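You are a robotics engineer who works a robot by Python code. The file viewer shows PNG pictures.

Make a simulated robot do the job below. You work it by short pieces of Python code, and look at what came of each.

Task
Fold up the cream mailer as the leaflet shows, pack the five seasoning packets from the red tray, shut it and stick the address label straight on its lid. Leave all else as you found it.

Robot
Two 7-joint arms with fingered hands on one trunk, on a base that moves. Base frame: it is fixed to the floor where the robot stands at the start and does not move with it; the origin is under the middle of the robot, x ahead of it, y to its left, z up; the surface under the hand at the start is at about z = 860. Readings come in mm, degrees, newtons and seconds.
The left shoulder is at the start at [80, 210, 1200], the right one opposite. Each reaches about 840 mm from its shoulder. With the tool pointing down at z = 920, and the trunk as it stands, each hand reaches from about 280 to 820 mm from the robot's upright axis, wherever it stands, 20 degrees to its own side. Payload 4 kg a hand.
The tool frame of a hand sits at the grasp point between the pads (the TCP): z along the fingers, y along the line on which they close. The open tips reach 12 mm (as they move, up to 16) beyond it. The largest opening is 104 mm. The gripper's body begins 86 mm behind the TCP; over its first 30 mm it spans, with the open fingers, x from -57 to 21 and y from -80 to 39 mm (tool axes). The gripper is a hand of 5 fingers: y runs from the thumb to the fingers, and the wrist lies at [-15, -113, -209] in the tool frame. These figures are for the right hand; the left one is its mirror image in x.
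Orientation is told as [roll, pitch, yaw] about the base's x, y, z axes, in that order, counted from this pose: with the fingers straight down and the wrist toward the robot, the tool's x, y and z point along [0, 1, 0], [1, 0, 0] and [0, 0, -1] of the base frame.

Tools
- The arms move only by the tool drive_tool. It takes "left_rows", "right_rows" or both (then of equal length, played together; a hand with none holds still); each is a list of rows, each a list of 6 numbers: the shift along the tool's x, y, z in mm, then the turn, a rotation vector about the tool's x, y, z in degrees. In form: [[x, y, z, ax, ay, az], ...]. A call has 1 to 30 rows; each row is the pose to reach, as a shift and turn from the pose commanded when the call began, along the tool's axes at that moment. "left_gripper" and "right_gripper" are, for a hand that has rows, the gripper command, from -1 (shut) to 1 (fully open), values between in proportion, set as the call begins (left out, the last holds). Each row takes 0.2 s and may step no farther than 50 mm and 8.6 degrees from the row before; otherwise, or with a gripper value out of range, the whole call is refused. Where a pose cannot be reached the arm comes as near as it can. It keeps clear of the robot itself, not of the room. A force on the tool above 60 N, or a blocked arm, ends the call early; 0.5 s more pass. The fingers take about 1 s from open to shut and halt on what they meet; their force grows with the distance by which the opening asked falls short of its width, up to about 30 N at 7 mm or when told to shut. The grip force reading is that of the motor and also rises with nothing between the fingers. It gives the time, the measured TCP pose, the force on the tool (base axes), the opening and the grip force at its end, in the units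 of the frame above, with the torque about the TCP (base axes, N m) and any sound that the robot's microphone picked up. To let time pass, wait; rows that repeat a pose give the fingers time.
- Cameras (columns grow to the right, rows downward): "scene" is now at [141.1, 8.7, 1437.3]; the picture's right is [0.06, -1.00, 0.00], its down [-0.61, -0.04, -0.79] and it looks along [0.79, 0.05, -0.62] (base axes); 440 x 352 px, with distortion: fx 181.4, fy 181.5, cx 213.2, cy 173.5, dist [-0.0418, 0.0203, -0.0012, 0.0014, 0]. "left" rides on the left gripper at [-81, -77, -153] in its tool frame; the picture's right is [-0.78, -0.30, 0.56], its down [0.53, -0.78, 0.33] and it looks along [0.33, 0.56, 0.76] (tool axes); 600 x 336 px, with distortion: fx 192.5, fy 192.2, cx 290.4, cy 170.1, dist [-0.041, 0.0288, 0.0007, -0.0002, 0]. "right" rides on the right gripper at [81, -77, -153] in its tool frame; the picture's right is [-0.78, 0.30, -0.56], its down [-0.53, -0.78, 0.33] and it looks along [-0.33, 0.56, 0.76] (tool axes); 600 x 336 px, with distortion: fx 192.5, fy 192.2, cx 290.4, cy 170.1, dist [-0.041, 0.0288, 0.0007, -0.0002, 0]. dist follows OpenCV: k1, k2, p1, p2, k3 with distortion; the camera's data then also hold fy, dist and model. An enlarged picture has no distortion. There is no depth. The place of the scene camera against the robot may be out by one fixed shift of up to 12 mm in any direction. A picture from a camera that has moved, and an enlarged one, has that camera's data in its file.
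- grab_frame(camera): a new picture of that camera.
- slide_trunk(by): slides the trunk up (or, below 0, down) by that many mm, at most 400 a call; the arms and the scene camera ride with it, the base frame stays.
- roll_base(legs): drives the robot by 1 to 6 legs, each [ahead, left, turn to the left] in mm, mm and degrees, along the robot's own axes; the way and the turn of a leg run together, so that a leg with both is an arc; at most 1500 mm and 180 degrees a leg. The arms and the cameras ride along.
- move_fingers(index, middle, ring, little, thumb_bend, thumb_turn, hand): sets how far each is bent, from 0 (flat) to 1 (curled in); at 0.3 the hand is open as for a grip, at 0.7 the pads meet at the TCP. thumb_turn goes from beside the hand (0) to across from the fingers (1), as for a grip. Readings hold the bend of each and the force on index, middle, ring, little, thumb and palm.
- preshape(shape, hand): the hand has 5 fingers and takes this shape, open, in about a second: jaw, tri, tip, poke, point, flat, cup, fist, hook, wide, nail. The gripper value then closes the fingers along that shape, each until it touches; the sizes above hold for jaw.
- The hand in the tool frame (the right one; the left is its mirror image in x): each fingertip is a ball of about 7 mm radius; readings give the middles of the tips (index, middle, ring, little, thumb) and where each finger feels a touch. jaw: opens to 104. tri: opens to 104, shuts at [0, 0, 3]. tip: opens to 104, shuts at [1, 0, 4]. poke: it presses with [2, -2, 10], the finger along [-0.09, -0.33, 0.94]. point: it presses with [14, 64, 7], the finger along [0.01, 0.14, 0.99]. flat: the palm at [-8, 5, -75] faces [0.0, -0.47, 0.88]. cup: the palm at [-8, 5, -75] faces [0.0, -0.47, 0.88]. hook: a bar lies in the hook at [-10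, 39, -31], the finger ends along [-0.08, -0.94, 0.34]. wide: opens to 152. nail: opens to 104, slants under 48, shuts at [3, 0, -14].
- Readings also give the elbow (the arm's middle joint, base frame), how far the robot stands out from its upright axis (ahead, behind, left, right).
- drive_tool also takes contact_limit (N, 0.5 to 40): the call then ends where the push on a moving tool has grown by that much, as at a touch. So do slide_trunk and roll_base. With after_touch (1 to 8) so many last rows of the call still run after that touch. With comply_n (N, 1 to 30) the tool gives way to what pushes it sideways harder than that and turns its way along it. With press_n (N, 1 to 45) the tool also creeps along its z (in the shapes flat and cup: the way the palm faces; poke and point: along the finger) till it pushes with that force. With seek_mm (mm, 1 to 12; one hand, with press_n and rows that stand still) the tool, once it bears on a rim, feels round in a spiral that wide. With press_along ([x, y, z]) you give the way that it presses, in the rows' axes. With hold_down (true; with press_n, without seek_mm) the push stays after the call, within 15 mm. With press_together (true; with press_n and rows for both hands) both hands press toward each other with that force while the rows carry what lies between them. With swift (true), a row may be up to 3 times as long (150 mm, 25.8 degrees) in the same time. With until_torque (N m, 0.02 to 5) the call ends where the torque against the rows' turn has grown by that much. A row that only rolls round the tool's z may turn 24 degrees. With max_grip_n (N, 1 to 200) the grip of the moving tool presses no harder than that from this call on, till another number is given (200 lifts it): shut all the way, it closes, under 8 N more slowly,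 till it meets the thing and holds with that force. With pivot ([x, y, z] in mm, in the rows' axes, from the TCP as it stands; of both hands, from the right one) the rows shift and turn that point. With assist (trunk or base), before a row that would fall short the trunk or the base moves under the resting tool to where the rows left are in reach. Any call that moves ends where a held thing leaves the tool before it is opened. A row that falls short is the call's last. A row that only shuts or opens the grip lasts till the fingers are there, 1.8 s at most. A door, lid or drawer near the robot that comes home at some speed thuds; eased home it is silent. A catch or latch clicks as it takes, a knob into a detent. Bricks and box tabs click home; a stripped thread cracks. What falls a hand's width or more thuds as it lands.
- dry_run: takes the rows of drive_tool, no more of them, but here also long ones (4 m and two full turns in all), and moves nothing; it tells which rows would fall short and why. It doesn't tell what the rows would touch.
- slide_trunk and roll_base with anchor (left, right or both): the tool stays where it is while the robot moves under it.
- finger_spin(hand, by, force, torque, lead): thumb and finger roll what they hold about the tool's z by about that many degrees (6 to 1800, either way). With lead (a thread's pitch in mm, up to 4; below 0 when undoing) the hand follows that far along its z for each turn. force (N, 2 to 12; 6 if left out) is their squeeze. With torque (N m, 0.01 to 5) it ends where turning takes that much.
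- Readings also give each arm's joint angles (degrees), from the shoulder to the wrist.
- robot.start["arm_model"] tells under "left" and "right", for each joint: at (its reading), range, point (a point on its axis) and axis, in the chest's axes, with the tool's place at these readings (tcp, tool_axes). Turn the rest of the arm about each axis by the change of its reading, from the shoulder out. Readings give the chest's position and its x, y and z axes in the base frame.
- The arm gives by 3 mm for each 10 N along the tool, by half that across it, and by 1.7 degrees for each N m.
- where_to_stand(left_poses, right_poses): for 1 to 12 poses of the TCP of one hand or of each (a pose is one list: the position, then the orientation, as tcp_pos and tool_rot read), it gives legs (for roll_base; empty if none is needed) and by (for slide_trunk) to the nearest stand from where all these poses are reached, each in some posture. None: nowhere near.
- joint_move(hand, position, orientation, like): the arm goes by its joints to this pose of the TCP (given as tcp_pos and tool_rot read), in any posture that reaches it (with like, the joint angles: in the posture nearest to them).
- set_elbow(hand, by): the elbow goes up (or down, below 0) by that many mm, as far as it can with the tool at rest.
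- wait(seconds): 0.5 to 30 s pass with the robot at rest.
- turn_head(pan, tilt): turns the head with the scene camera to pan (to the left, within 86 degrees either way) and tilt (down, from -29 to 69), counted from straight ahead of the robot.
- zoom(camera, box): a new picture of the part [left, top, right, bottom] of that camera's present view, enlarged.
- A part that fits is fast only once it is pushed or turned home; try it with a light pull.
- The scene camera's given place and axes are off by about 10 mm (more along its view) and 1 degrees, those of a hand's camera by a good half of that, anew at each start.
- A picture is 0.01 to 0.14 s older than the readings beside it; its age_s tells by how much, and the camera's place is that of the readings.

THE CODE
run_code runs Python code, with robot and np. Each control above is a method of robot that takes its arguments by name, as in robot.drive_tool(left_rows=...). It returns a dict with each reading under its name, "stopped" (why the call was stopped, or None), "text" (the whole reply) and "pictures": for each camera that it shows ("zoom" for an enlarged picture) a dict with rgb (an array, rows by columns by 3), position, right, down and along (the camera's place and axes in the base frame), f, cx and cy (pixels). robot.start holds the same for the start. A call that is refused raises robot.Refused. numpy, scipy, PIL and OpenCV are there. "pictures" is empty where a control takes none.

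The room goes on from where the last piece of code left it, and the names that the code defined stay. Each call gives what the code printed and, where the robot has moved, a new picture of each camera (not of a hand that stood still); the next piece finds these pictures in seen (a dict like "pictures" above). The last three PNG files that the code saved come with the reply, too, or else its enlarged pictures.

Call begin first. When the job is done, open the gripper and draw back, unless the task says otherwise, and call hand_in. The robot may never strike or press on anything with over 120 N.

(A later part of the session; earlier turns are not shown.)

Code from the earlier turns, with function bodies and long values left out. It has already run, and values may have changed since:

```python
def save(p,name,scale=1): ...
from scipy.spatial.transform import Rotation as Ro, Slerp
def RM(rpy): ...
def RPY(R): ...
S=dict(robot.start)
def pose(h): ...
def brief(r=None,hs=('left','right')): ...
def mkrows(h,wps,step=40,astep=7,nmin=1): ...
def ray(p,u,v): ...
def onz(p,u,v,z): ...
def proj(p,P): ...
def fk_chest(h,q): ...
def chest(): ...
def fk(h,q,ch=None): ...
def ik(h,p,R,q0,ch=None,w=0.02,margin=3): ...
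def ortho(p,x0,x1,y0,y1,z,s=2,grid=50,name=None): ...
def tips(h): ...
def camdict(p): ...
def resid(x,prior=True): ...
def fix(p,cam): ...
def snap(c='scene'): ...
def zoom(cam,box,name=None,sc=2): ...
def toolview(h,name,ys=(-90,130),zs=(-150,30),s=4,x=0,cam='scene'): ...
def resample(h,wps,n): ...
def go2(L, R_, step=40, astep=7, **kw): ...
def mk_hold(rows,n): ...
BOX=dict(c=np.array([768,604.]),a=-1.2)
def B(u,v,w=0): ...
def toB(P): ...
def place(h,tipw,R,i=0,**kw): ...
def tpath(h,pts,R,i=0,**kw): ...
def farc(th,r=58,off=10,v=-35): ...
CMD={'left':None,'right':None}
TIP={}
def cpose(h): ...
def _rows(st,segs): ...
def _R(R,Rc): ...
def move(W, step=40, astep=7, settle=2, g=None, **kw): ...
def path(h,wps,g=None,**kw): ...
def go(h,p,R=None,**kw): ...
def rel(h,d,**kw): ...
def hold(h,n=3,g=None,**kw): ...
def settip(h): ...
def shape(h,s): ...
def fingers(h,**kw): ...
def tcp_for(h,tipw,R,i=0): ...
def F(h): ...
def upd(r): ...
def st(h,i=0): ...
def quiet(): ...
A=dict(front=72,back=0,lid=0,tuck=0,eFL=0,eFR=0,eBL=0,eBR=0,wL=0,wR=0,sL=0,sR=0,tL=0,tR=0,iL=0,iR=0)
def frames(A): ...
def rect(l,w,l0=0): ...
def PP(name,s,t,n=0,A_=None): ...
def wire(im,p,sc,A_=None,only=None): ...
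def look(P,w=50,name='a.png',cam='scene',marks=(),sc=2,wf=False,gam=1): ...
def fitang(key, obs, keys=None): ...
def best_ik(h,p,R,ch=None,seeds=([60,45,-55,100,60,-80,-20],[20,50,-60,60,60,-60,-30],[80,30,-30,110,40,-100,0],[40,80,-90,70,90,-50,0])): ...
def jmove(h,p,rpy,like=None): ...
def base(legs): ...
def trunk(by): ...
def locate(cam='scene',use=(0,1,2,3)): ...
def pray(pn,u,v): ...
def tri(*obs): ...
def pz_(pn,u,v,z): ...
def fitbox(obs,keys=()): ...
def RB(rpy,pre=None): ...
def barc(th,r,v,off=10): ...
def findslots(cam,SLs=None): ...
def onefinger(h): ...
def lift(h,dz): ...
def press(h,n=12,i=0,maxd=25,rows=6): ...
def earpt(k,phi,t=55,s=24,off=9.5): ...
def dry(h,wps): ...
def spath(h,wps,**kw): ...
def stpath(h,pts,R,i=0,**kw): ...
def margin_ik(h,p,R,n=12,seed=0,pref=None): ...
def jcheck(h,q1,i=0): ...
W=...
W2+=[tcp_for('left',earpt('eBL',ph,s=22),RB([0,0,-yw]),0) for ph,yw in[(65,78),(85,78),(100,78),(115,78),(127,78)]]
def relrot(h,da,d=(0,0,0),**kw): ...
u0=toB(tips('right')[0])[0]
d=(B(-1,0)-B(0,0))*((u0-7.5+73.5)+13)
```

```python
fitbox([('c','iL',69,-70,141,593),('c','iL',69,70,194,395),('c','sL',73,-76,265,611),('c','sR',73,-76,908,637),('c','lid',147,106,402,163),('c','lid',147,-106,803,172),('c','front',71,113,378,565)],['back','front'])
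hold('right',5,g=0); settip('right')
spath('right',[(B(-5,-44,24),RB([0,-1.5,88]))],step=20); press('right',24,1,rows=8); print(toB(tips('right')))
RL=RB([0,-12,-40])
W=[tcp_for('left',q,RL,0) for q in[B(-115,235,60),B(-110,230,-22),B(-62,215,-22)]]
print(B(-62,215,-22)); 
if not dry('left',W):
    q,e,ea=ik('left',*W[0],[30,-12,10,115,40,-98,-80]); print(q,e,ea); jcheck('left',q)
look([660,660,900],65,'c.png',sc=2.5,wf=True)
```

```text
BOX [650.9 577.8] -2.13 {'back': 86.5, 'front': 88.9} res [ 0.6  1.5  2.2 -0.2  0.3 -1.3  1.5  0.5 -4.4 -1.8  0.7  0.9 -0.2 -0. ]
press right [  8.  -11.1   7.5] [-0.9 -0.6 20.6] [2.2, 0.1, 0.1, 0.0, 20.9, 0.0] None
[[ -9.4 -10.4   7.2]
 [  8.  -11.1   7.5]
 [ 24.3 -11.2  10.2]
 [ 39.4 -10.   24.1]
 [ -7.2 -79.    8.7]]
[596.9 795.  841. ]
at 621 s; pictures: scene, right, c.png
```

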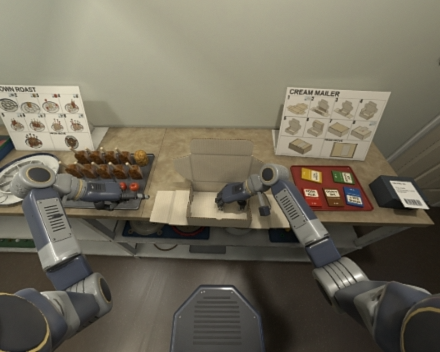

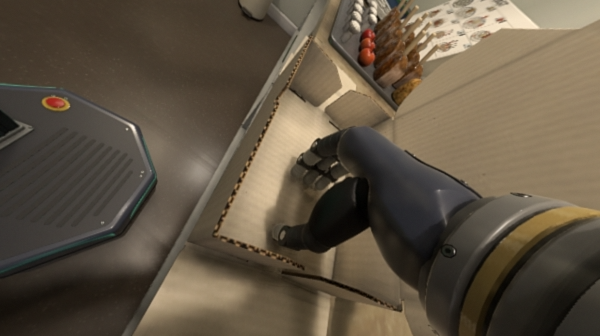

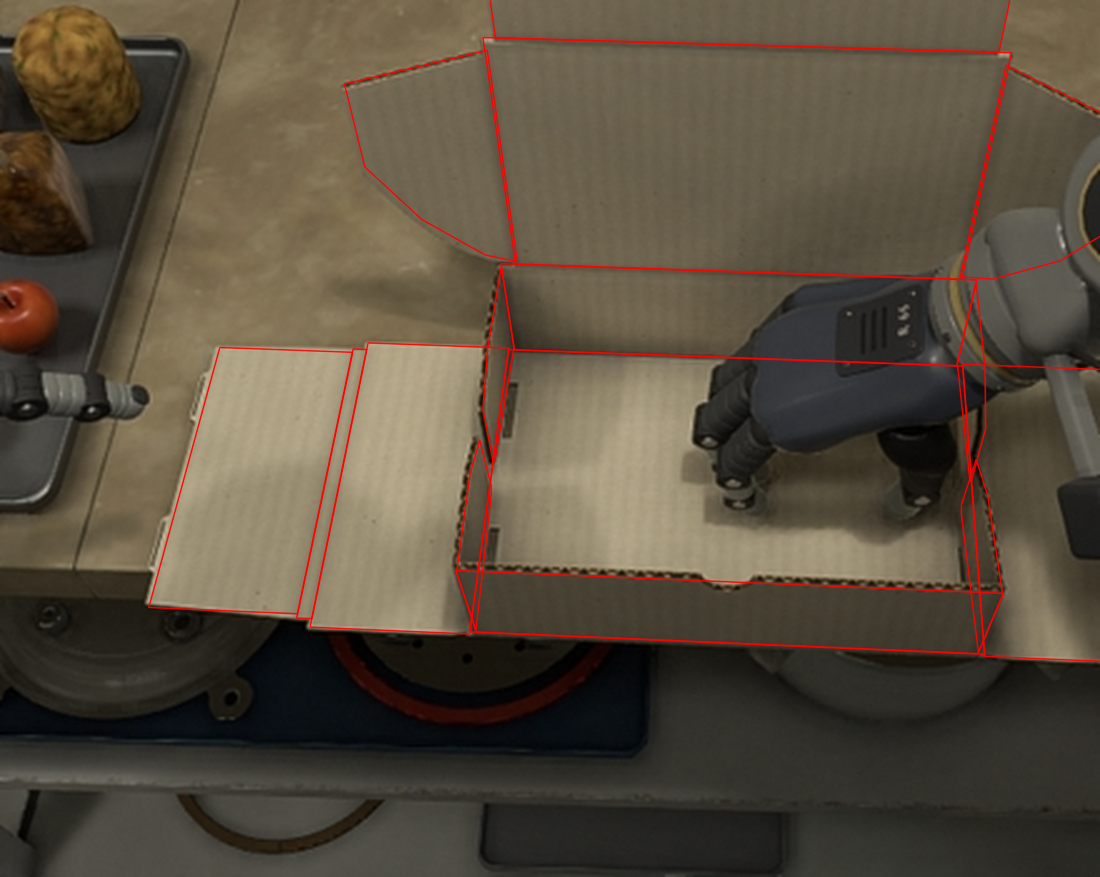

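```python
def repress(h,dpitch,n=24):
    p,R=pose(h); CMD[h]=None
    rows=[[0,0,0,dpitch*(i+1)/3,0,0] for i in range(3)]; rows+= [rows[-1]]*4
    upd(robot.drive_tool(**{h+'_rows':rows},press_n=n,press_along=[float(v) for v in R.T@[0,0,-1.]],hold_down=True)); print(h,F(h),S[h+'_finger forces'],S[h+'_tool_rot'])
repress('right',2.0)
def sarc(sg,th,r,u,off=9.5):
    t=np.radians(th); return B(u,sg*(116+r*np.cos(t)+off*np.sin(t)),-1.5+r*np.sin(t)-off*np.cos(t))
RL=RB([0,-33,-20])
W=[tcp_for('left',q,RL,0) for q in[B(-115,225,40),B(-105,220,-20),B(-62.5,216,-18)]]
W2=[tcp_for('left',sarc(1,th,100,u),RL,0) for th,u in[(0,-62.5),(12,-62),(25,-60),(40,-58),(55,-58),(70,-58),(85,-58),(96,-58)]]
if not dry('left',W+W2):
    for m,q in margin_ik('left',*W[0]): print(round(m,2),q,fk('left',q)[2][3])
else:
    path('left',W[:2],step=30); path('left',W[2:],step=8); st('left'); print(S['left_joint angles'])
    look(B(-62,216,0),70,'a.png',cam='left')
```

```text
right [-1.3 -0.4 24.1] [14.5, 2.3, 0.1, 0.1, 5.8, 0.0] [-0.3, -0.3, 85.6]
left tip [-61.4 216.2 -19.9] F [ 0.1  0.2 -0.1] ff [0.0, 0.1, 0.0, 0.1, 0.0, 0.1]
[72.4, -16.7, -7.4, 71.8, 72.5, -75.8, -122.2]
at 627 s; pictures: scene, left, a.png
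```

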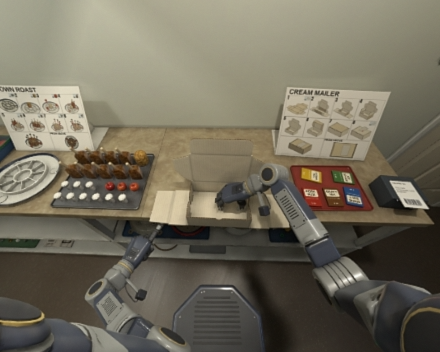

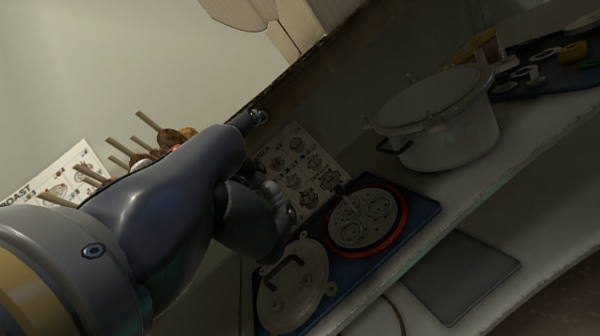

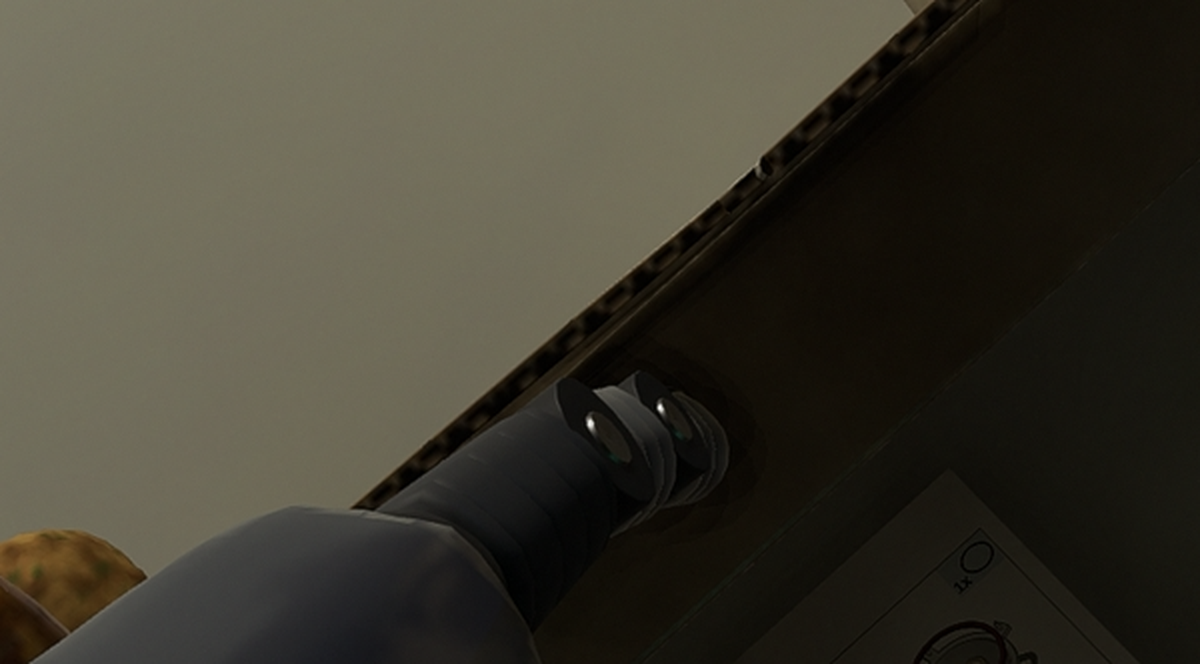

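```python
W2=[tcp_for('left',sarc(1,th,100,u),RL,0) for th,u in[(0,-62.5),(12,-61),(20,-56),(30,-52),(42,-52),(55,-52),(70,-52),(85,-52),(96,-52)]]
path('left',W2[:5],step=6); st('left'); print(S['left_fingertips'][0])
A['sL']=38; look([660,700,900],65,'a.png',sc=2,wf=True)
if S['left_finger forces'][0]>0.5:
    path('left',W2[5:],step=8); st('left'); print(S['left_fingertips'][0])
    A['sL']=90; look([660,680,920],65,'b.png',sc=2.5,wf=True)
```

```text
left tip [-48.8 202.6  53.2] F [-0.   1.1 -0.4] ff [0.7, 0.0, 0.1, 0.0, 0.0, 0.0]
[-5.1, 93.2, -21.3]
left tip [-51.4 110.7 103.7] F [0.7 1.5 0.2] ff [2.8, 0.0, 0.1, 0.1, 0.0, 0.1]
[-18.4, 97.3, -26.1]
at 636 s; pictures: scene, left, a.png, b.png
```

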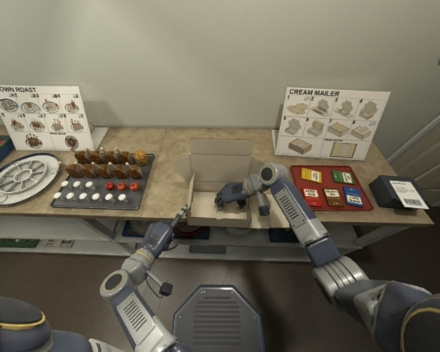

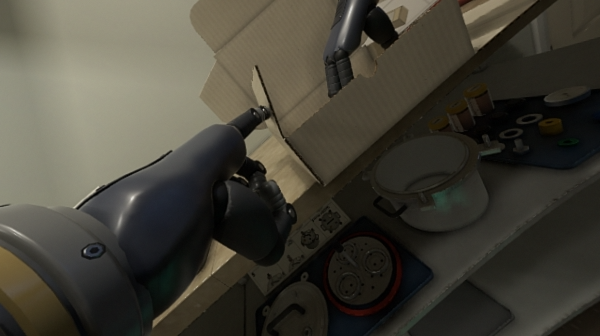

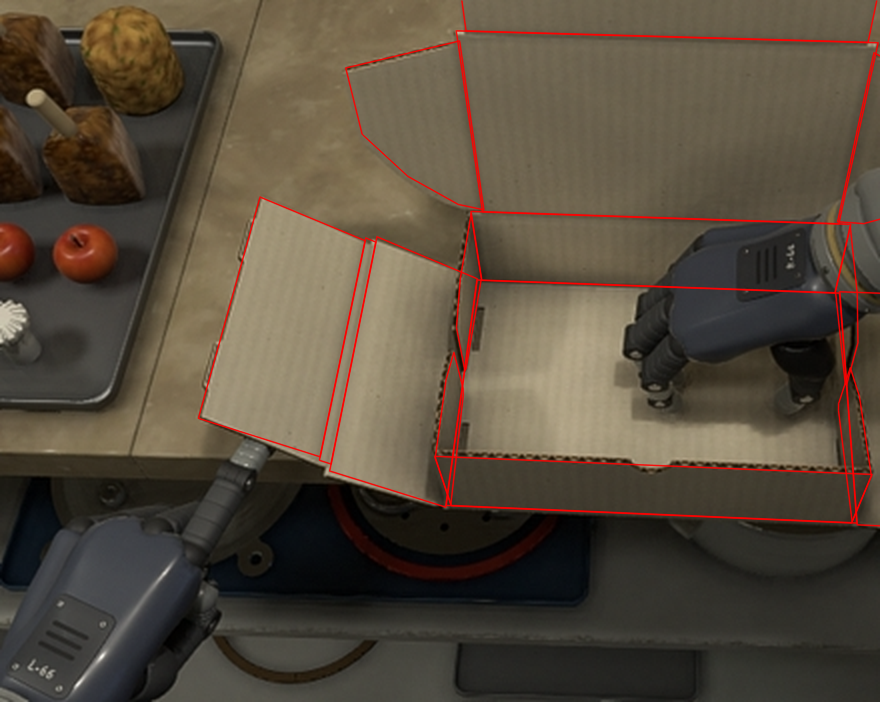

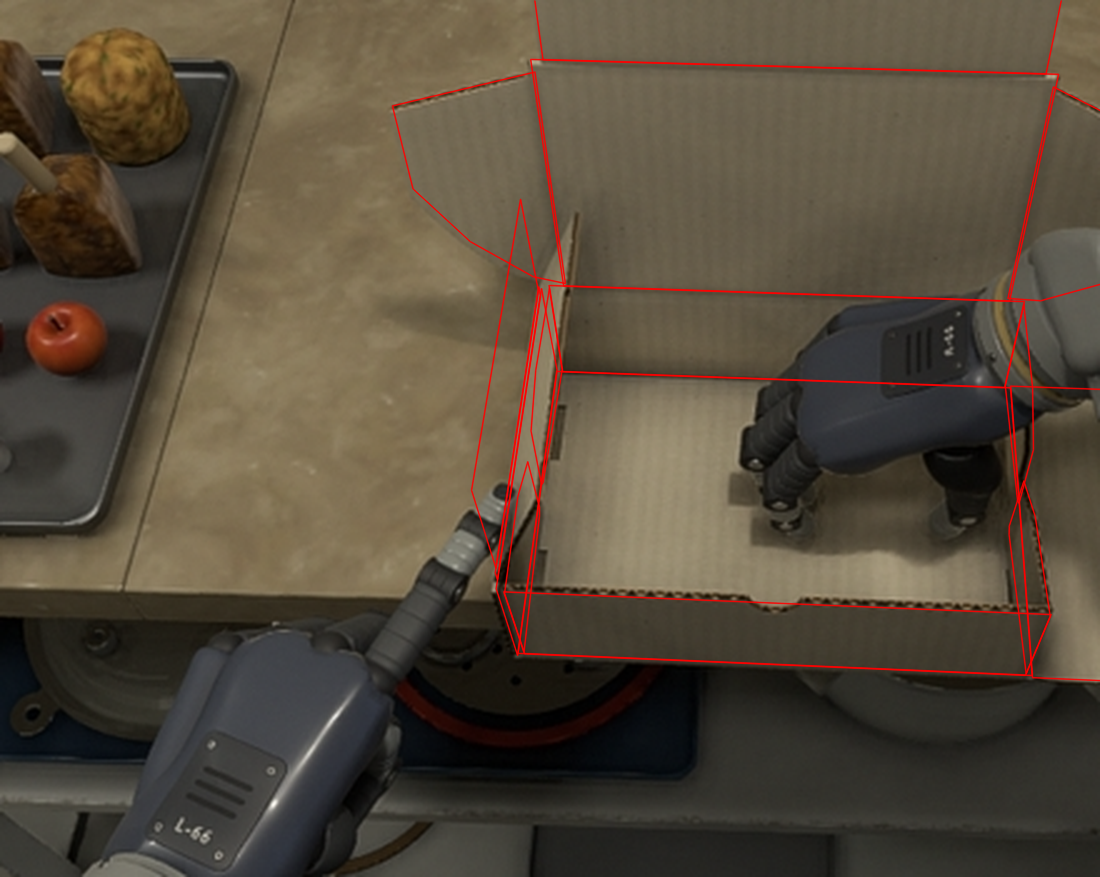

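```python
path('left',[tcp_for('left',sarc(1,th,100,u),RL,0) for th,u in[(80,-52),(65,-52),(50,-52),(40,-55),(40,-110)]],step=15)
A['sL']=58; look([660,700,900],65,'a.png',sc=2.5,wf=True)
stpath('left',[B(-110,230,150)],RB([0,-25,-45]),0); shape('left','jaw'); hold('left',5,g=0.1); settip('left'); print(TIP['left'],S['left_joint angles'])
```

```text
[[ -6.2  35.7   4.1]
 [ 11.2  36.1   3.7]
 [ 26.6  37.3   0.5]
 [ 43.2  37.6 -12.1]
 [ -0.3 -35.6   3.5]] [62.3, -2.4, 1.0, 101.8, 63.7, -113.0, -91.4]
at 644 s; pictures: scene, left, a.png
```

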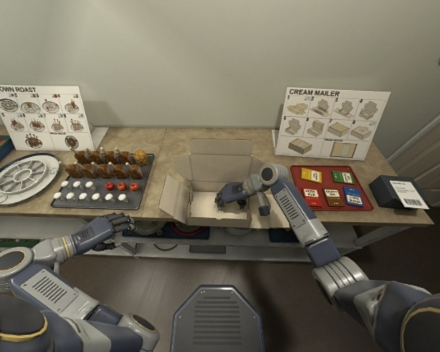

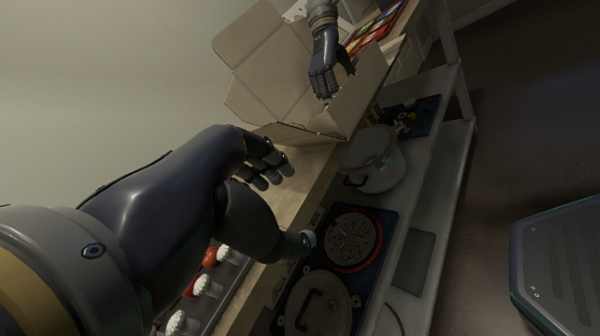

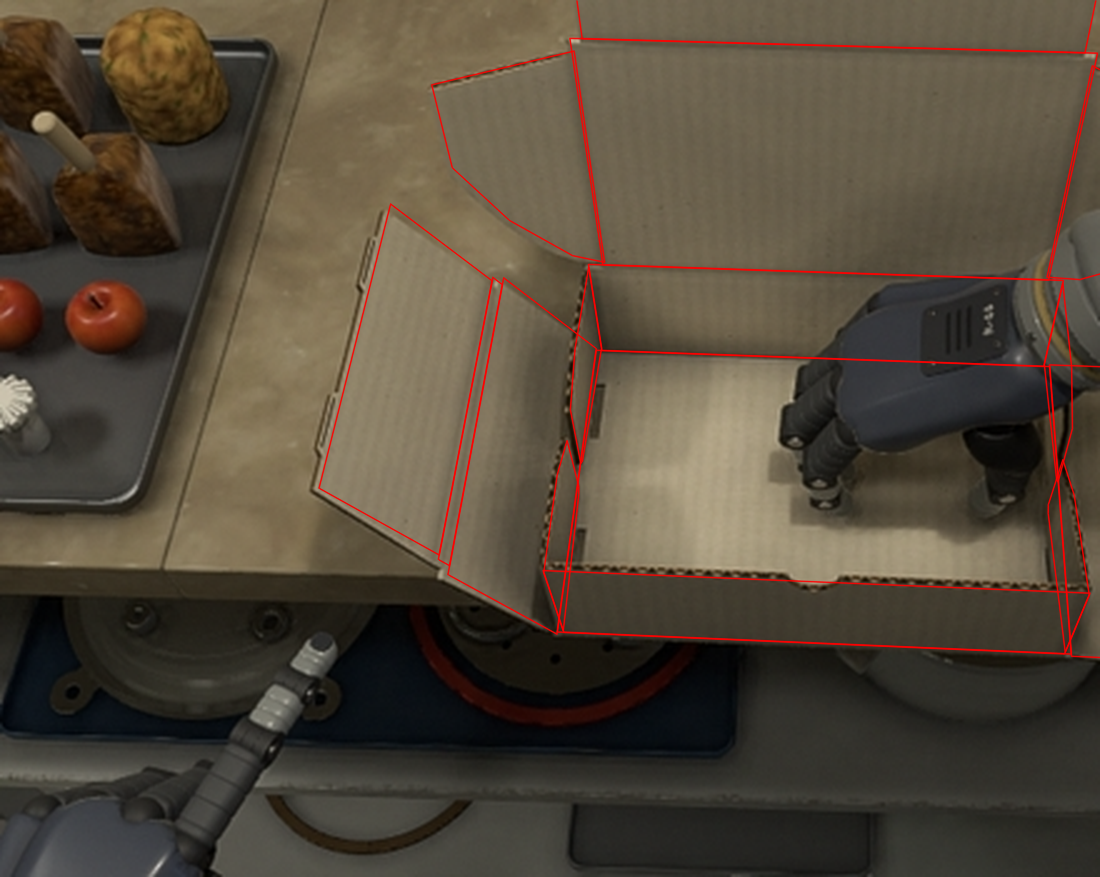

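```python
def jawpose(h,sg,P,tilt,half=36,u=-12,yaw=90):
    R=RB([0,-tilt,-sg*yaw]); tipw=B(u+11,sg*(116-P[0]),P[1])
    return tipw-R@np.array([11*sg,half,3.7]),R
def innerP(psi,r=52,off=9):
    t=np.radians(psi); H=np.array([5*min(psi,130)/130+0,72.]); return H+r*np.array([np.sin(t),np.cos(t)])+off*np.array([-np.cos(t),np.sin(t)])
def outerP(th,r=122,off=9.5):
    t=np.radians(th); return np.array([-r*np.cos(t)-off*np.sin(t),-1.5+r*np.sin(t)-off*np.cos(t)])
def aw(h,sg):
    t=toB(tips(h)); return np.c_[t[:,0],116-sg*t[:,1],t[:,2]][[0,1,4]]
h,sg='left',1
W0=[jawpose(h,sg,(-125,150),25,yaw=70),jawpose(h,sg,(-105,98),28,yaw=82)]
W1=[jawpose(h,sg,outerP(th),tl,yaw=yw) for th,tl,yw in[(55,28,84),(68,27,85),(80,25,86),(90,23,87)]]+[jawpose(h,sg,innerP(ps),tl,yaw=88) for ps,tl in[(20,22),(40,21),(60,20),(75,20),(90,19)]]
if not dry(h,W0+W1):
    for w in (W0[0],W0[1],W1[3],W1[-1]):
        print('--')
        for m,q in margin_ik(h,*w): print(round(m,2),q,fk(h,q)[2][3])
else:
    path(h,W0,step=25); print(aw(h,sg),S[h+'_joint angles']); look([660,730,920],75,'a.png',sc=2,wf=True)
```

```text
[[ -18.7 -103.2   97.5]
 [  -1.5 -105.5   98. ]
 [ -21.8 -166.7   64.6]] [42.3, 31.0, -17.1, 61.2, 72.2, -110.4, -98.6]
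at 647 s; pictures: scene, left, a.png
```

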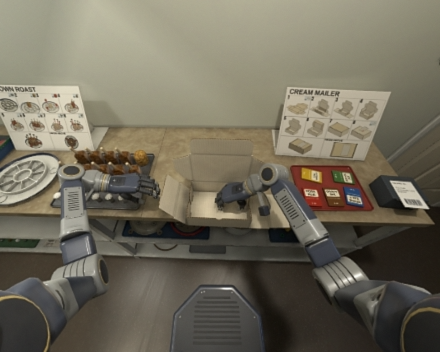

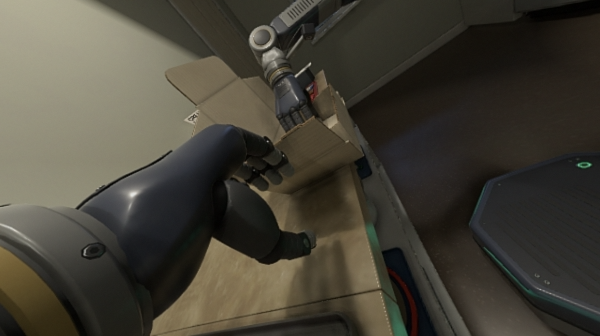

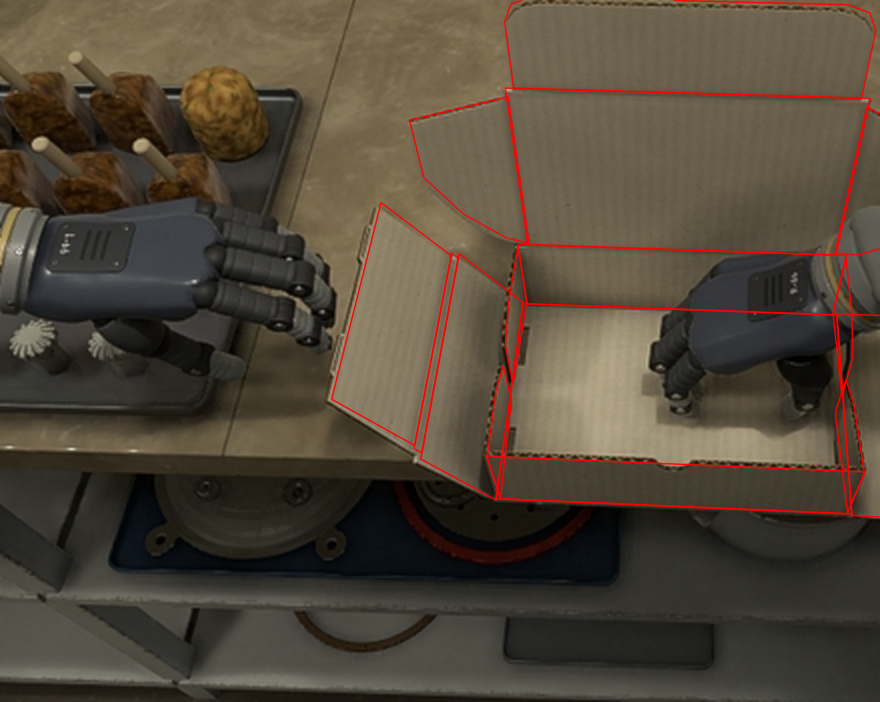

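```python
path(h,W1[:6],step=8); print(aw(h,sg),F(h),S[h+'_finger forces'])
A.update(sL=90,tL=22,iL=22); look([660,680,920],60,'a.png',sc=2,wf=['sL','tL','iL'])
path(h,W1[6:],step=8); print(aw(h,sg),F(h),S[h+'_finger forces'],S[h+'_joint angles'])
A.update(tL=45,iL=45); look([660,660,920],55,'b.png',sc=2,wf=['sL','tL','iL']); look(B(-40,100,60),110,'c.png',cam='left',wf=['sL','tL','iL'])
```

```text
[[-17.3  28.5 120. ]
 [ -0.1  29.1 120.8]
 [-14.2 -37.3  95. ]] [0.1 2.5 0.6] [2.4, 0.0, 0.0, 0.0, 0.0, 0.1]
[[-21.7  57.8  81.3]
 [ -4.2  57.3  81.9]
 [-18.2  -9.9  58.4]] [0.5 1.  2.3] [0.0, 2.1, 0.1, 0.0, 0.0, 0.1] [24.8, 22.5, -24.1, 77.2, 65.7, -95.8, -84.2]
at 654 s; pictures: scene, left, a.png, b.png, c.png
```

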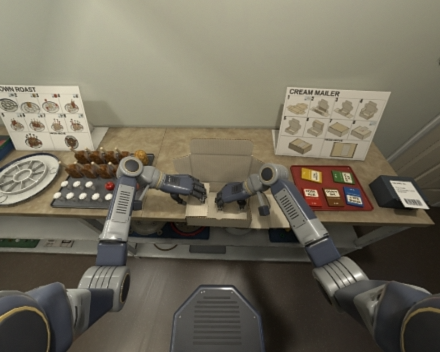

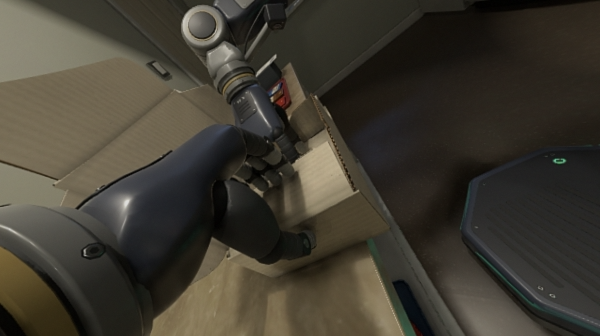

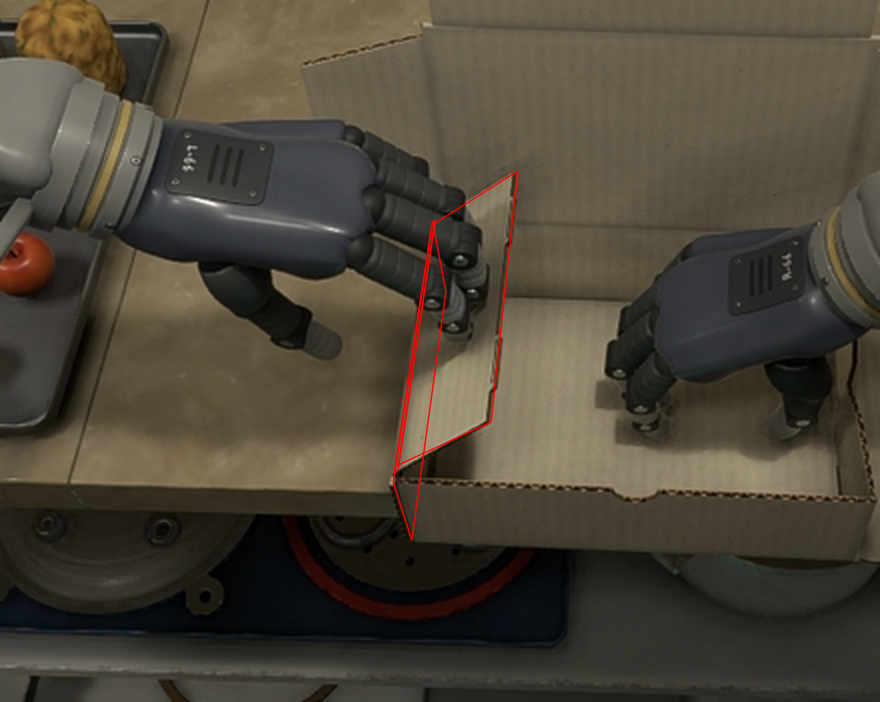

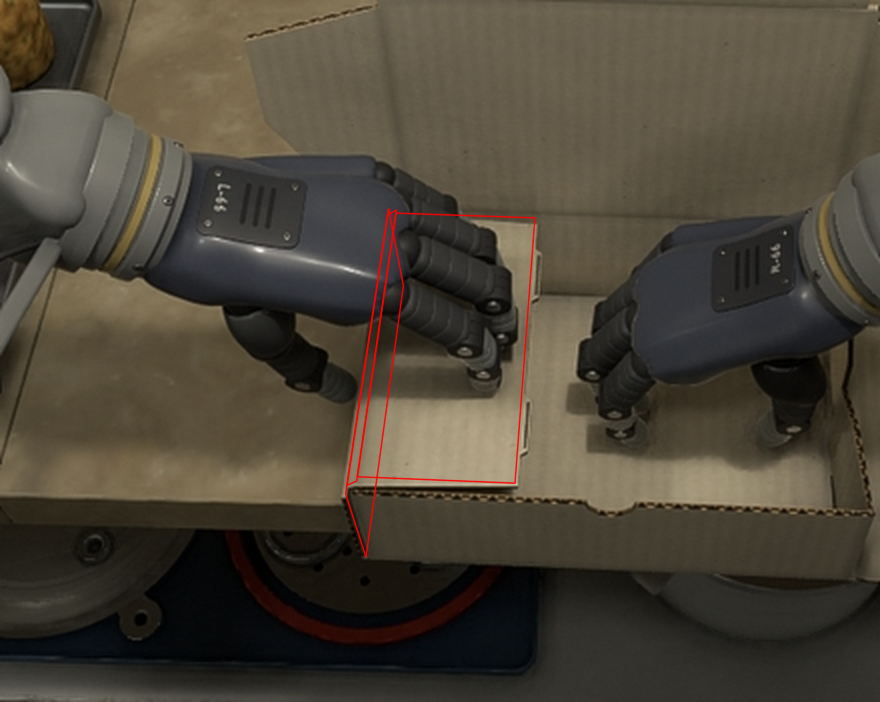

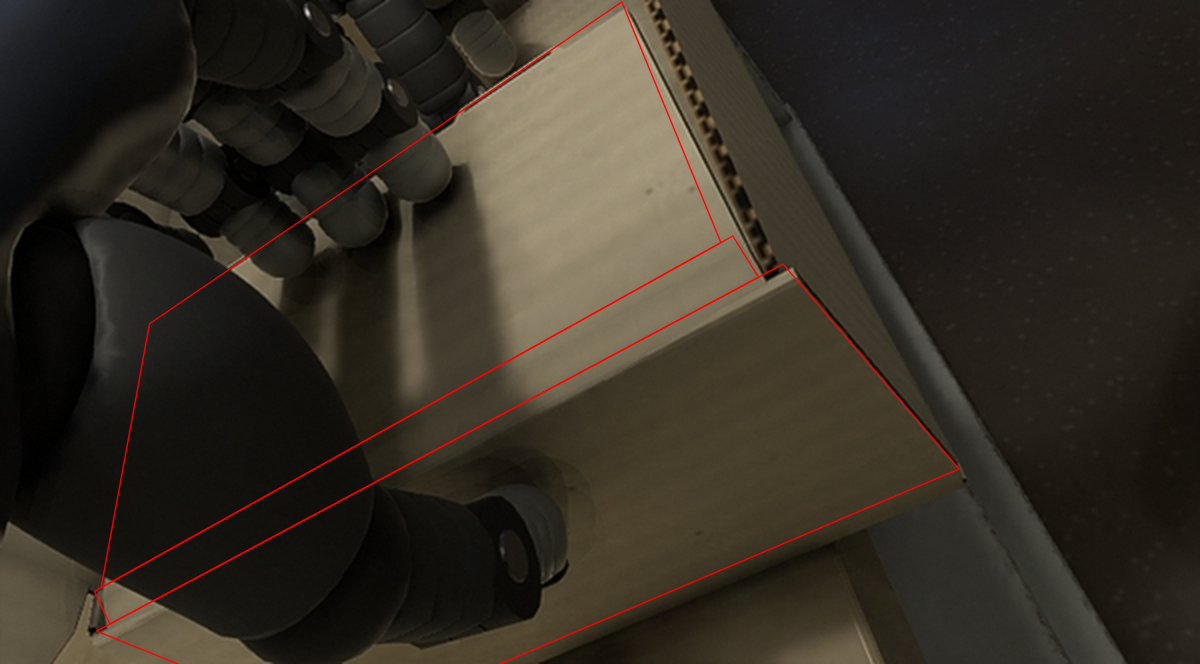

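```python
def pinchpose(h,sg,P,T,u=-12,yaw=88):
    P=np.array(P,float); T=np.array(T,float); d=P-T; half=np.linalg.norm(d)/2; tilt=np.degrees(np.arctan2(d[1],d[0]))
    return jawpose(h,sg,P,tilt,half,u,yaw),float(np.clip((half-33.5)/25.7,-1,1))
def innerP(psi,r=52,off=9,H=None):
    t=np.radians(psi); H=np.array([6.5*min(psi,90)/90,72.]) if H is None else np.array(H); return H+r*np.array([np.sin(t),np.cos(t)])+off*np.array([-np.cos(t),np.sin(t)])
def rollstep(h,sg,psi,wT,r=52):
    w,g=pinchpose(h,sg,innerP(psi,r),(-8.5,wT)); path(h,[w],g=g,step=5,astep=4,max_grip_n=15)
    print(psi,round(g,2),aw(h,sg)[1:].tolist().__repr__()[:0],aw(h,sg)[1],aw(h,sg)[2],F(h),S[h+'_finger forces'],[l for l in S['text'].split('\n') if 'sound' in l or 'heard' in l or 'click' in l])
for ps,wT in[(102,54),(114,49),(126,44),(138,38),(149,33)]: rollstep(h,sg,ps,wT)
A.update(tL=85,iL=64); look([660,660,900],50,'b.png',sc=2,wf=['sL','tL','iL']); look(B(0,80,40),90,'c.png',cam='right',wf=['sL','tL','iL'])
```

```text
102 0.05  [-2.6 59.4 70.7] [-16.7  -9.6  55.8] [-0.7  1.8  3.1] [0.1, 2.3, 0.0, 0.0, 0.6, 0.0] []
114 -0.0  [-2.8 53.9 62.2] [-16.4  -8.8  53. ] [-0.9  5.3  5.9] [0.0, 2.0, 0.0, 0.0, 3.3, 0.0] []
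126 -0.09  [-1.6 54.9 49.7] [-16.3  -9.1  46.2] [-0.1  0.1  3.1] [0.1, 1.8, 0.4, 0.0, 0.7, 0.1] []
138 -0.2  [-1.4 45.2 41.6] [-14.7  -7.3  41.6] [-0.   3.   3.7] [1.6, 0.4, 0.0, 0.1, 5.9, 0.0] []
149 -0.34  [-0.4 39.9 34.9] [-13.6  -8.3  36.4] [-0.5  5.7  5.2] [1.2, 0.0, 0.0, 0.1, 2.9, 0.0] []
at 661 s; pictures: scene, left, b.png, c.png
```

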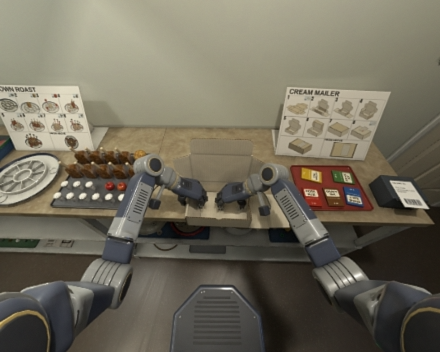

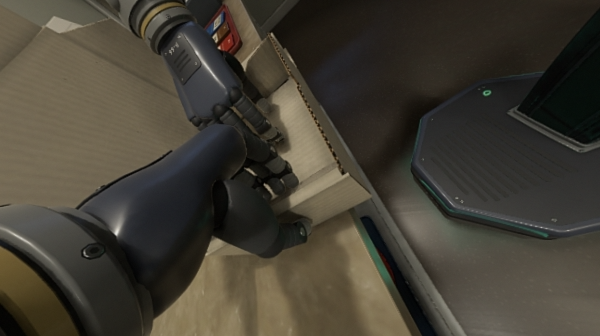

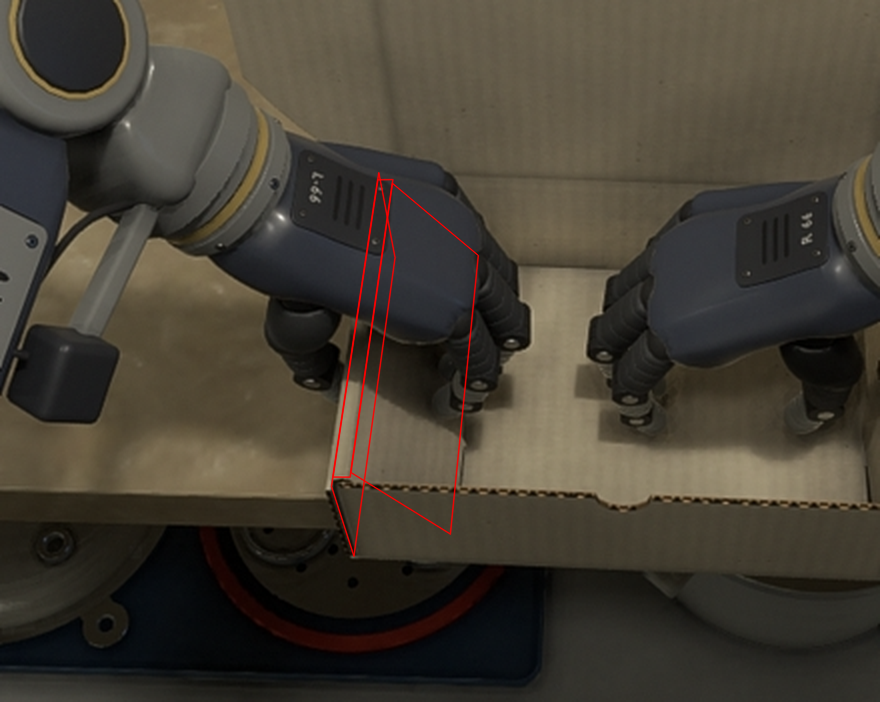

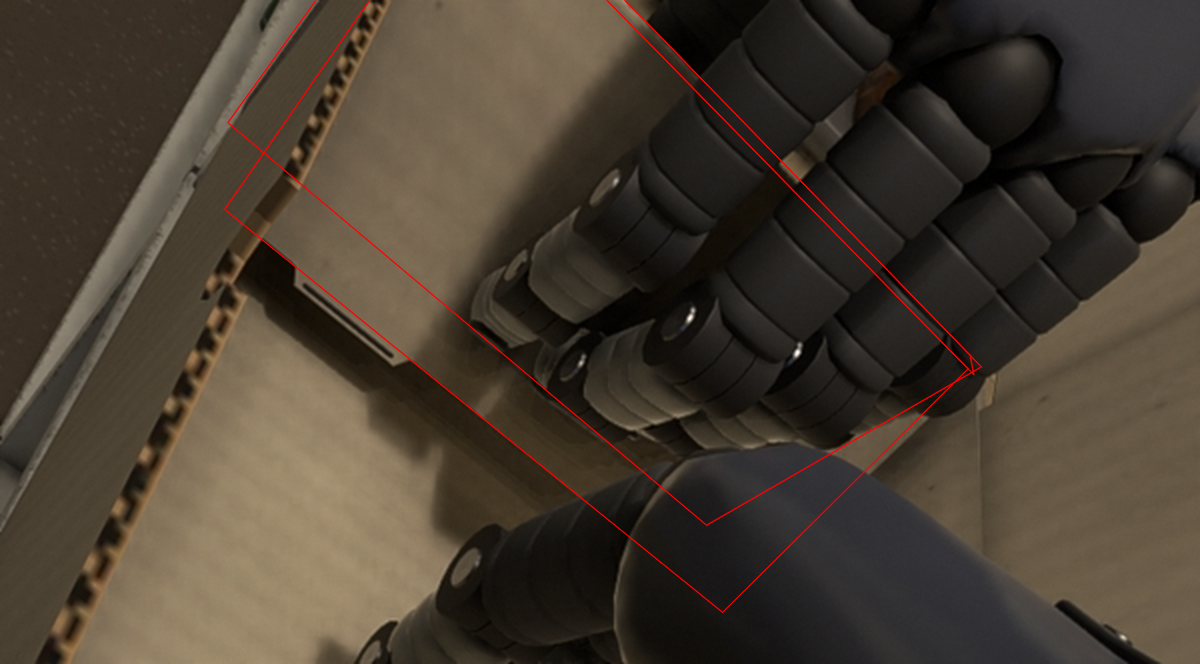

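```python
def rollstep(h,sg,psi,wT,r=52,aT=-9.5,gmax=15):
    w,g=pinchpose(h,sg,innerP(psi,r),(aT,wT)); path(h,[w],g=g,step=5,astep=4,max_grip_n=gmax)
    print(psi,round(g,2),aw(h,sg)[1],aw(h,sg)[2],F(h),S[h+'_finger forces'],snd())
KNOWN=None
def snd(): return [l for l in S['text'].split('\n') if any(k in l.lower() for k in('sound','heard','click','thud','micro','crack'))]
for ps,wT in[(159,28),(168,25),(176,23)]: rollstep(h,sg,ps,wT)
look(B(0,90,30),80,'b.png',cam='right',gam=.7)
hold(h,6,g=-1,max_grip_n=20); print(aw(h,sg),F(h),S[h+'_finger forces'],S[h+'_width'],snd())
A.update(tL=90,iL=90); look(B(0,90,30),80,'c.png',cam='right',gam=.7)
```

```text
159 -0.47 [-1.5 31.7 27.9] [-13.9  -7.5  30.6] [-0.2  5.7  4.4] [1.3, 0.1, 0.0, 0.0, 3.5, 0.0] []
168 -0.61 [-2.  19.  24.2] [-13.4  -8.1  27.9] [0.6 6.9 2. ] [1.7, 0.1, 0.0, 0.0, 8.7, 0.0] []
176 -0.75 [-0.7 16.5 23.4] [-13.3  -7.6  26.1] [0.1 5.8 3.9] [4.2, 1.0, 0.0, 0.0, 10.8, 0.0] []
[[-18.   11.7  23. ]
 [ -1.6  11.8  23.4]
 [-13.5  -8.3  25.8]] [-0.1  8.   4.2] [6.1, 1.8, 0.0, 0.0, 16.5, 0.1] 12.1 []
at 666 s; pictures: scene, left, b.png, c.png
```

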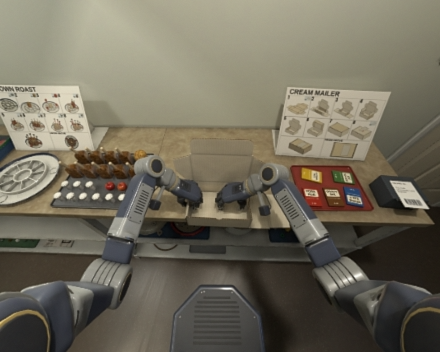

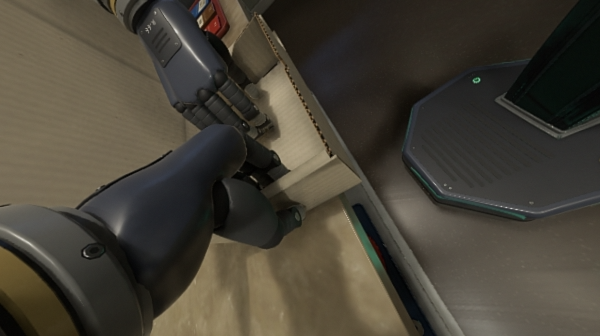

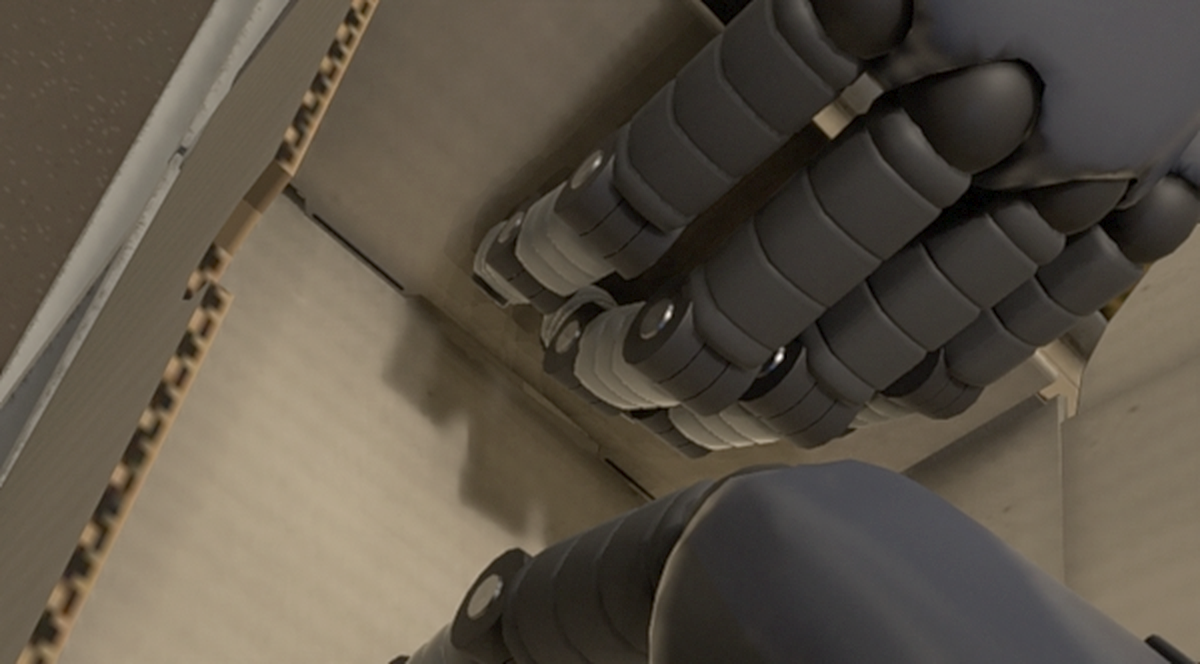

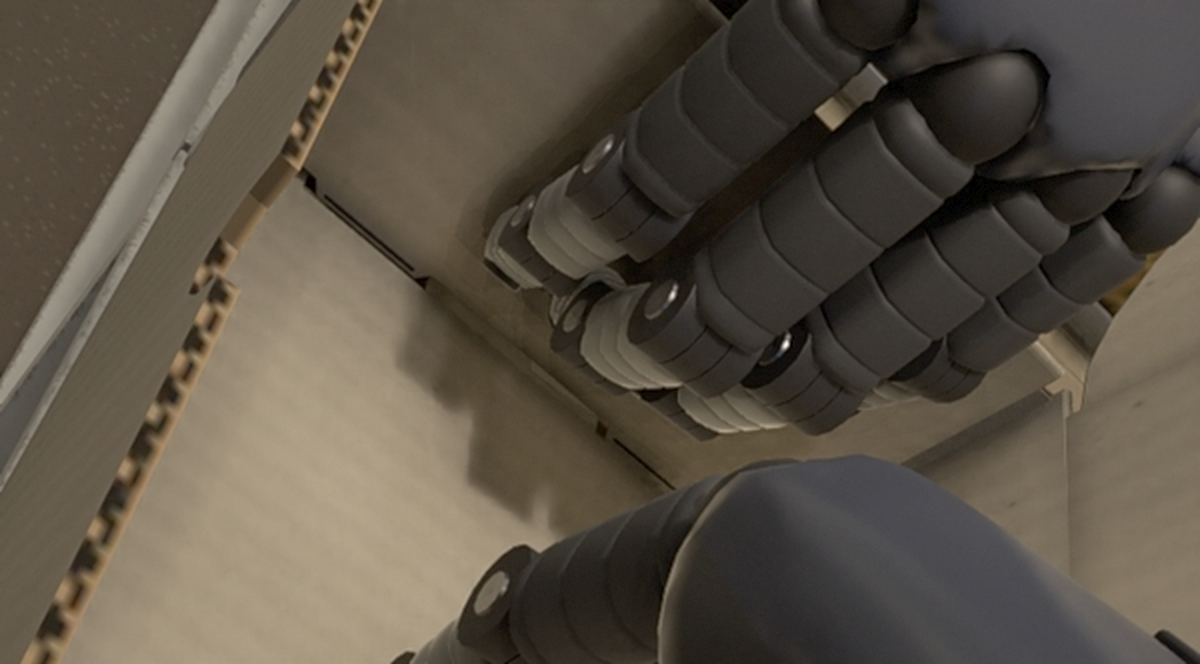

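```python
SOUNDS=[]
def upd(r):
    for h_ in('left','right'): S.pop(h_+'_mean force',None)
    for k,v in r.items():
        if k!='pictures': S[k]=v
        if k not in robot.start and not k.endswith('mean force') and 'allow' not in k: print('NEW',k,v)
    return r
print([k for k in S if k not in robot.start])
rel(h,B(0,2,1)-B(0,0,0),g=-1,max_grip_n=30,settle=4); print(aw(h,sg),F(h),S[h+'_finger forces'],S[h+'_width'])
print(S['text'][-700:])
hold(h,5,g=-0.4); print(aw(h,sg),F(h),S[h+'_finger forces'],S[h+'_width'])
look(B(0,90,30),80,'c.png',cam='right',gam=.7)
```

```text
["right joints allow a turn about the tool's z of", "left joints allow a turn about the tool's z of", 'stopped in row 7 (left hand)', 'left_touch', 'stopped in row 5 (left hand)', 'right_touch', 'stopped in row 5 (right hand)', 'left_still pressing with', 'stopped in row 9 (left hand)', 'stopped in row 4 (left hand)', 'stopped in row 2 (left hand)', 'stopped in row 6 (left hand)', 'right hand out of reach, approached as far as the arm can', 'stopped in row 7 (right hand)', 'right_still pressing with', 'stopped in row 6 (right hand)', 'left_mean force', 'right_mean force']
NEW left_touch [[-1.5, 4.4, 3.0], [9.7, 4.9, 1.8], [28.0, 4.3, -1.6], [43.3, 3.6, -11.9], [1.6, -6.2, 1.0]]
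NEW right_still pressing with 24
NEW right_touch [[10.3, 36.3, 12.1], [-7.5, 32.1, 11.8], None, None, [4.1, -38.0, 12.6]]
[[-15.5  11.   25.1]
 [ -3.1  11.6  24.1]
 [-12.9  -6.9  26.4]] [-1.9  4.7  2.6] [14.3, 6.2, 1.2, 1.0, 25.5, 0.0] 9.5
0]
right_finger forces: [5.5, 8.2, 0.0, 0.1, 10.2, 0.0]
right_fingertips: [[6.1, 33.5, 4.3], [-11.4, 33.0, 3.9], [-27.6, 33.9, 1.4], [-42.7, 35.8, -12.4], [0.1, -34.4, 3.0]]
right_touch: [[10.3, 36.3, 12.1], [-7.5, 32.1, 11.8], -, -, [4.1, -38.0, 12.6]]
right_joint angles: [27.9, 25.2, -49.7, 77.4, 52.8, -78.3, -67.6]
right_elbow: [373.6, 305.7, 1043.7]
left joints allow a turn about the tool's z of: [130.0, -170.0]
trunk travel left (down, up): [-696.0, 144.0]
robot x, y, heading: [194.6, 583.2, 0.5]
stands out: [511.0, 270.0, 317.0, 344.0]
chest position: [196.6, 584.9, 1320.2]
chest axes: [[1.0, 0.0075, 0.0004], [-0.0075, 1.0, -0.0007], [-0.0004, 0.0007, 1.0]]
head pan, tilt: [-0.1, 52.0]
NEW left_touch [None, [11.0, 16.9, 5.9], None, None, None]
NEW right_still pressing with 24
NEW right_touch [[10.3, 35.3, 12.6], [-8.2, 31.3, 11.5], None, None, [3.4, -37.7, 11.8]]
[[-18.3  26.4  22. ]
 [ -1.9  25.5  20.9]
 [-14.8 -21.1  25.9]] [-0.3  0.1  0.8] [0.3, 0.7, 0.1, 0.0, 0.0, 0.0] 31.3
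at 670 s; pictures: scene, left, c.png
```

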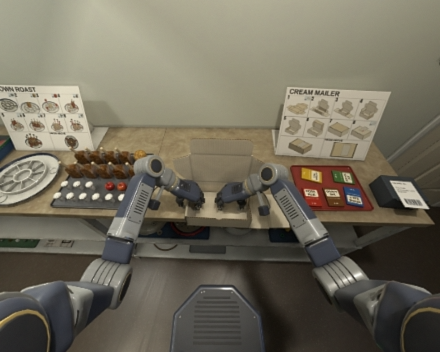

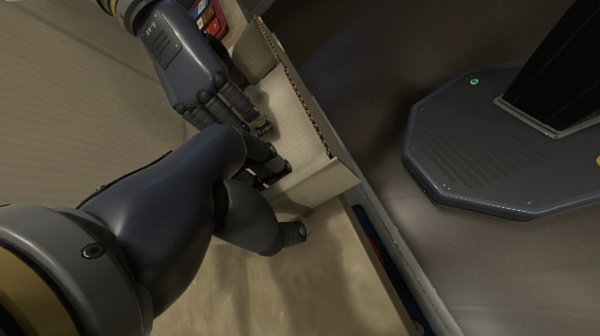

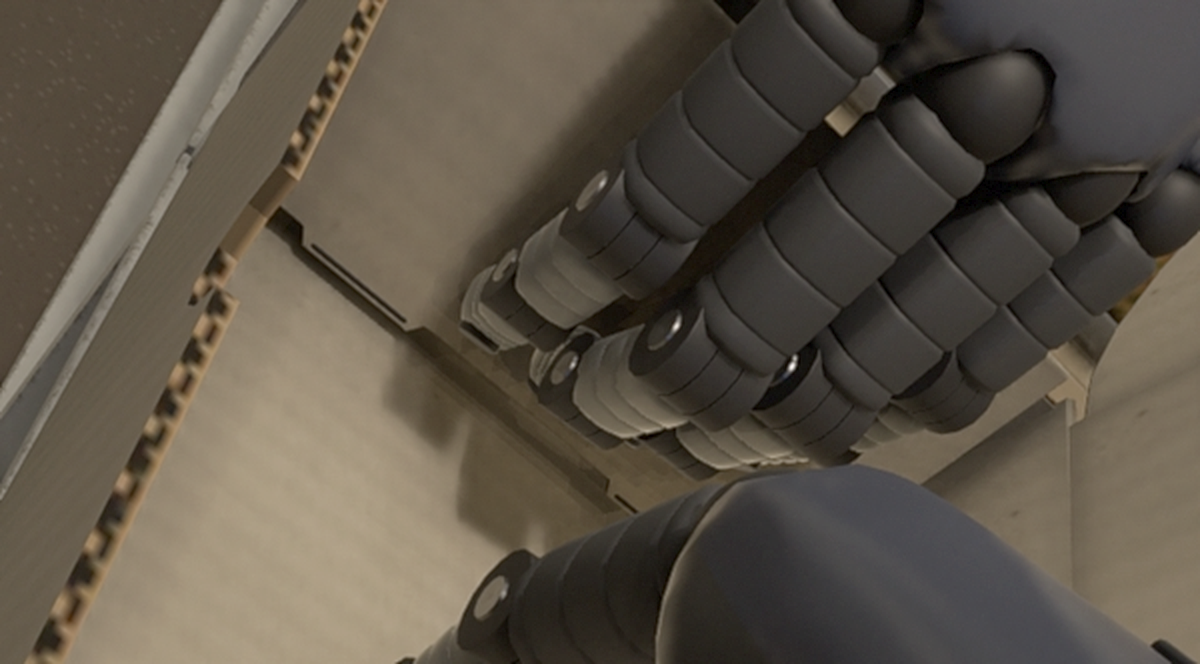

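```python
def upd(r):
    for h_ in('left','right'): S.pop(h_+'_mean force',None)
    for k,v in r.items():
        if k!='pictures': S[k]=v
        if k not in robot.start and not any(s in k for s in('mean force','allow','_touch','still pressing','stopped in row')): print('NEW',k,v)
    return r
hold(h,6,g=-1,max_grip_n=12); print(aw(h,sg),F(h),S[h+'_finger forces'],S[h+'_width'])
look(B(-39,110,3),25,'a.png',cam='right',gam=.6,wf=['base','iL']); look(B(-70,112,60),45,'b.png',cam='left',gam=.7,wf=['sL','tL','iL']); look(B(65,112,68),22,'c.png',cam='right',gam=.6,wf=['sL','tL','iL'])
```

```text
[[-18.   14.4  22.9]
 [ -2.2  16.8  21.5]
 [-13.8  -7.4  25.6]] [-0.2  2.5 -0.1] [1.5, 0.0, 0.1, 0.0, 8.0, 0.1] 16.7
at 672 s; pictures: scene, left, a.png, b.png, c.png
```

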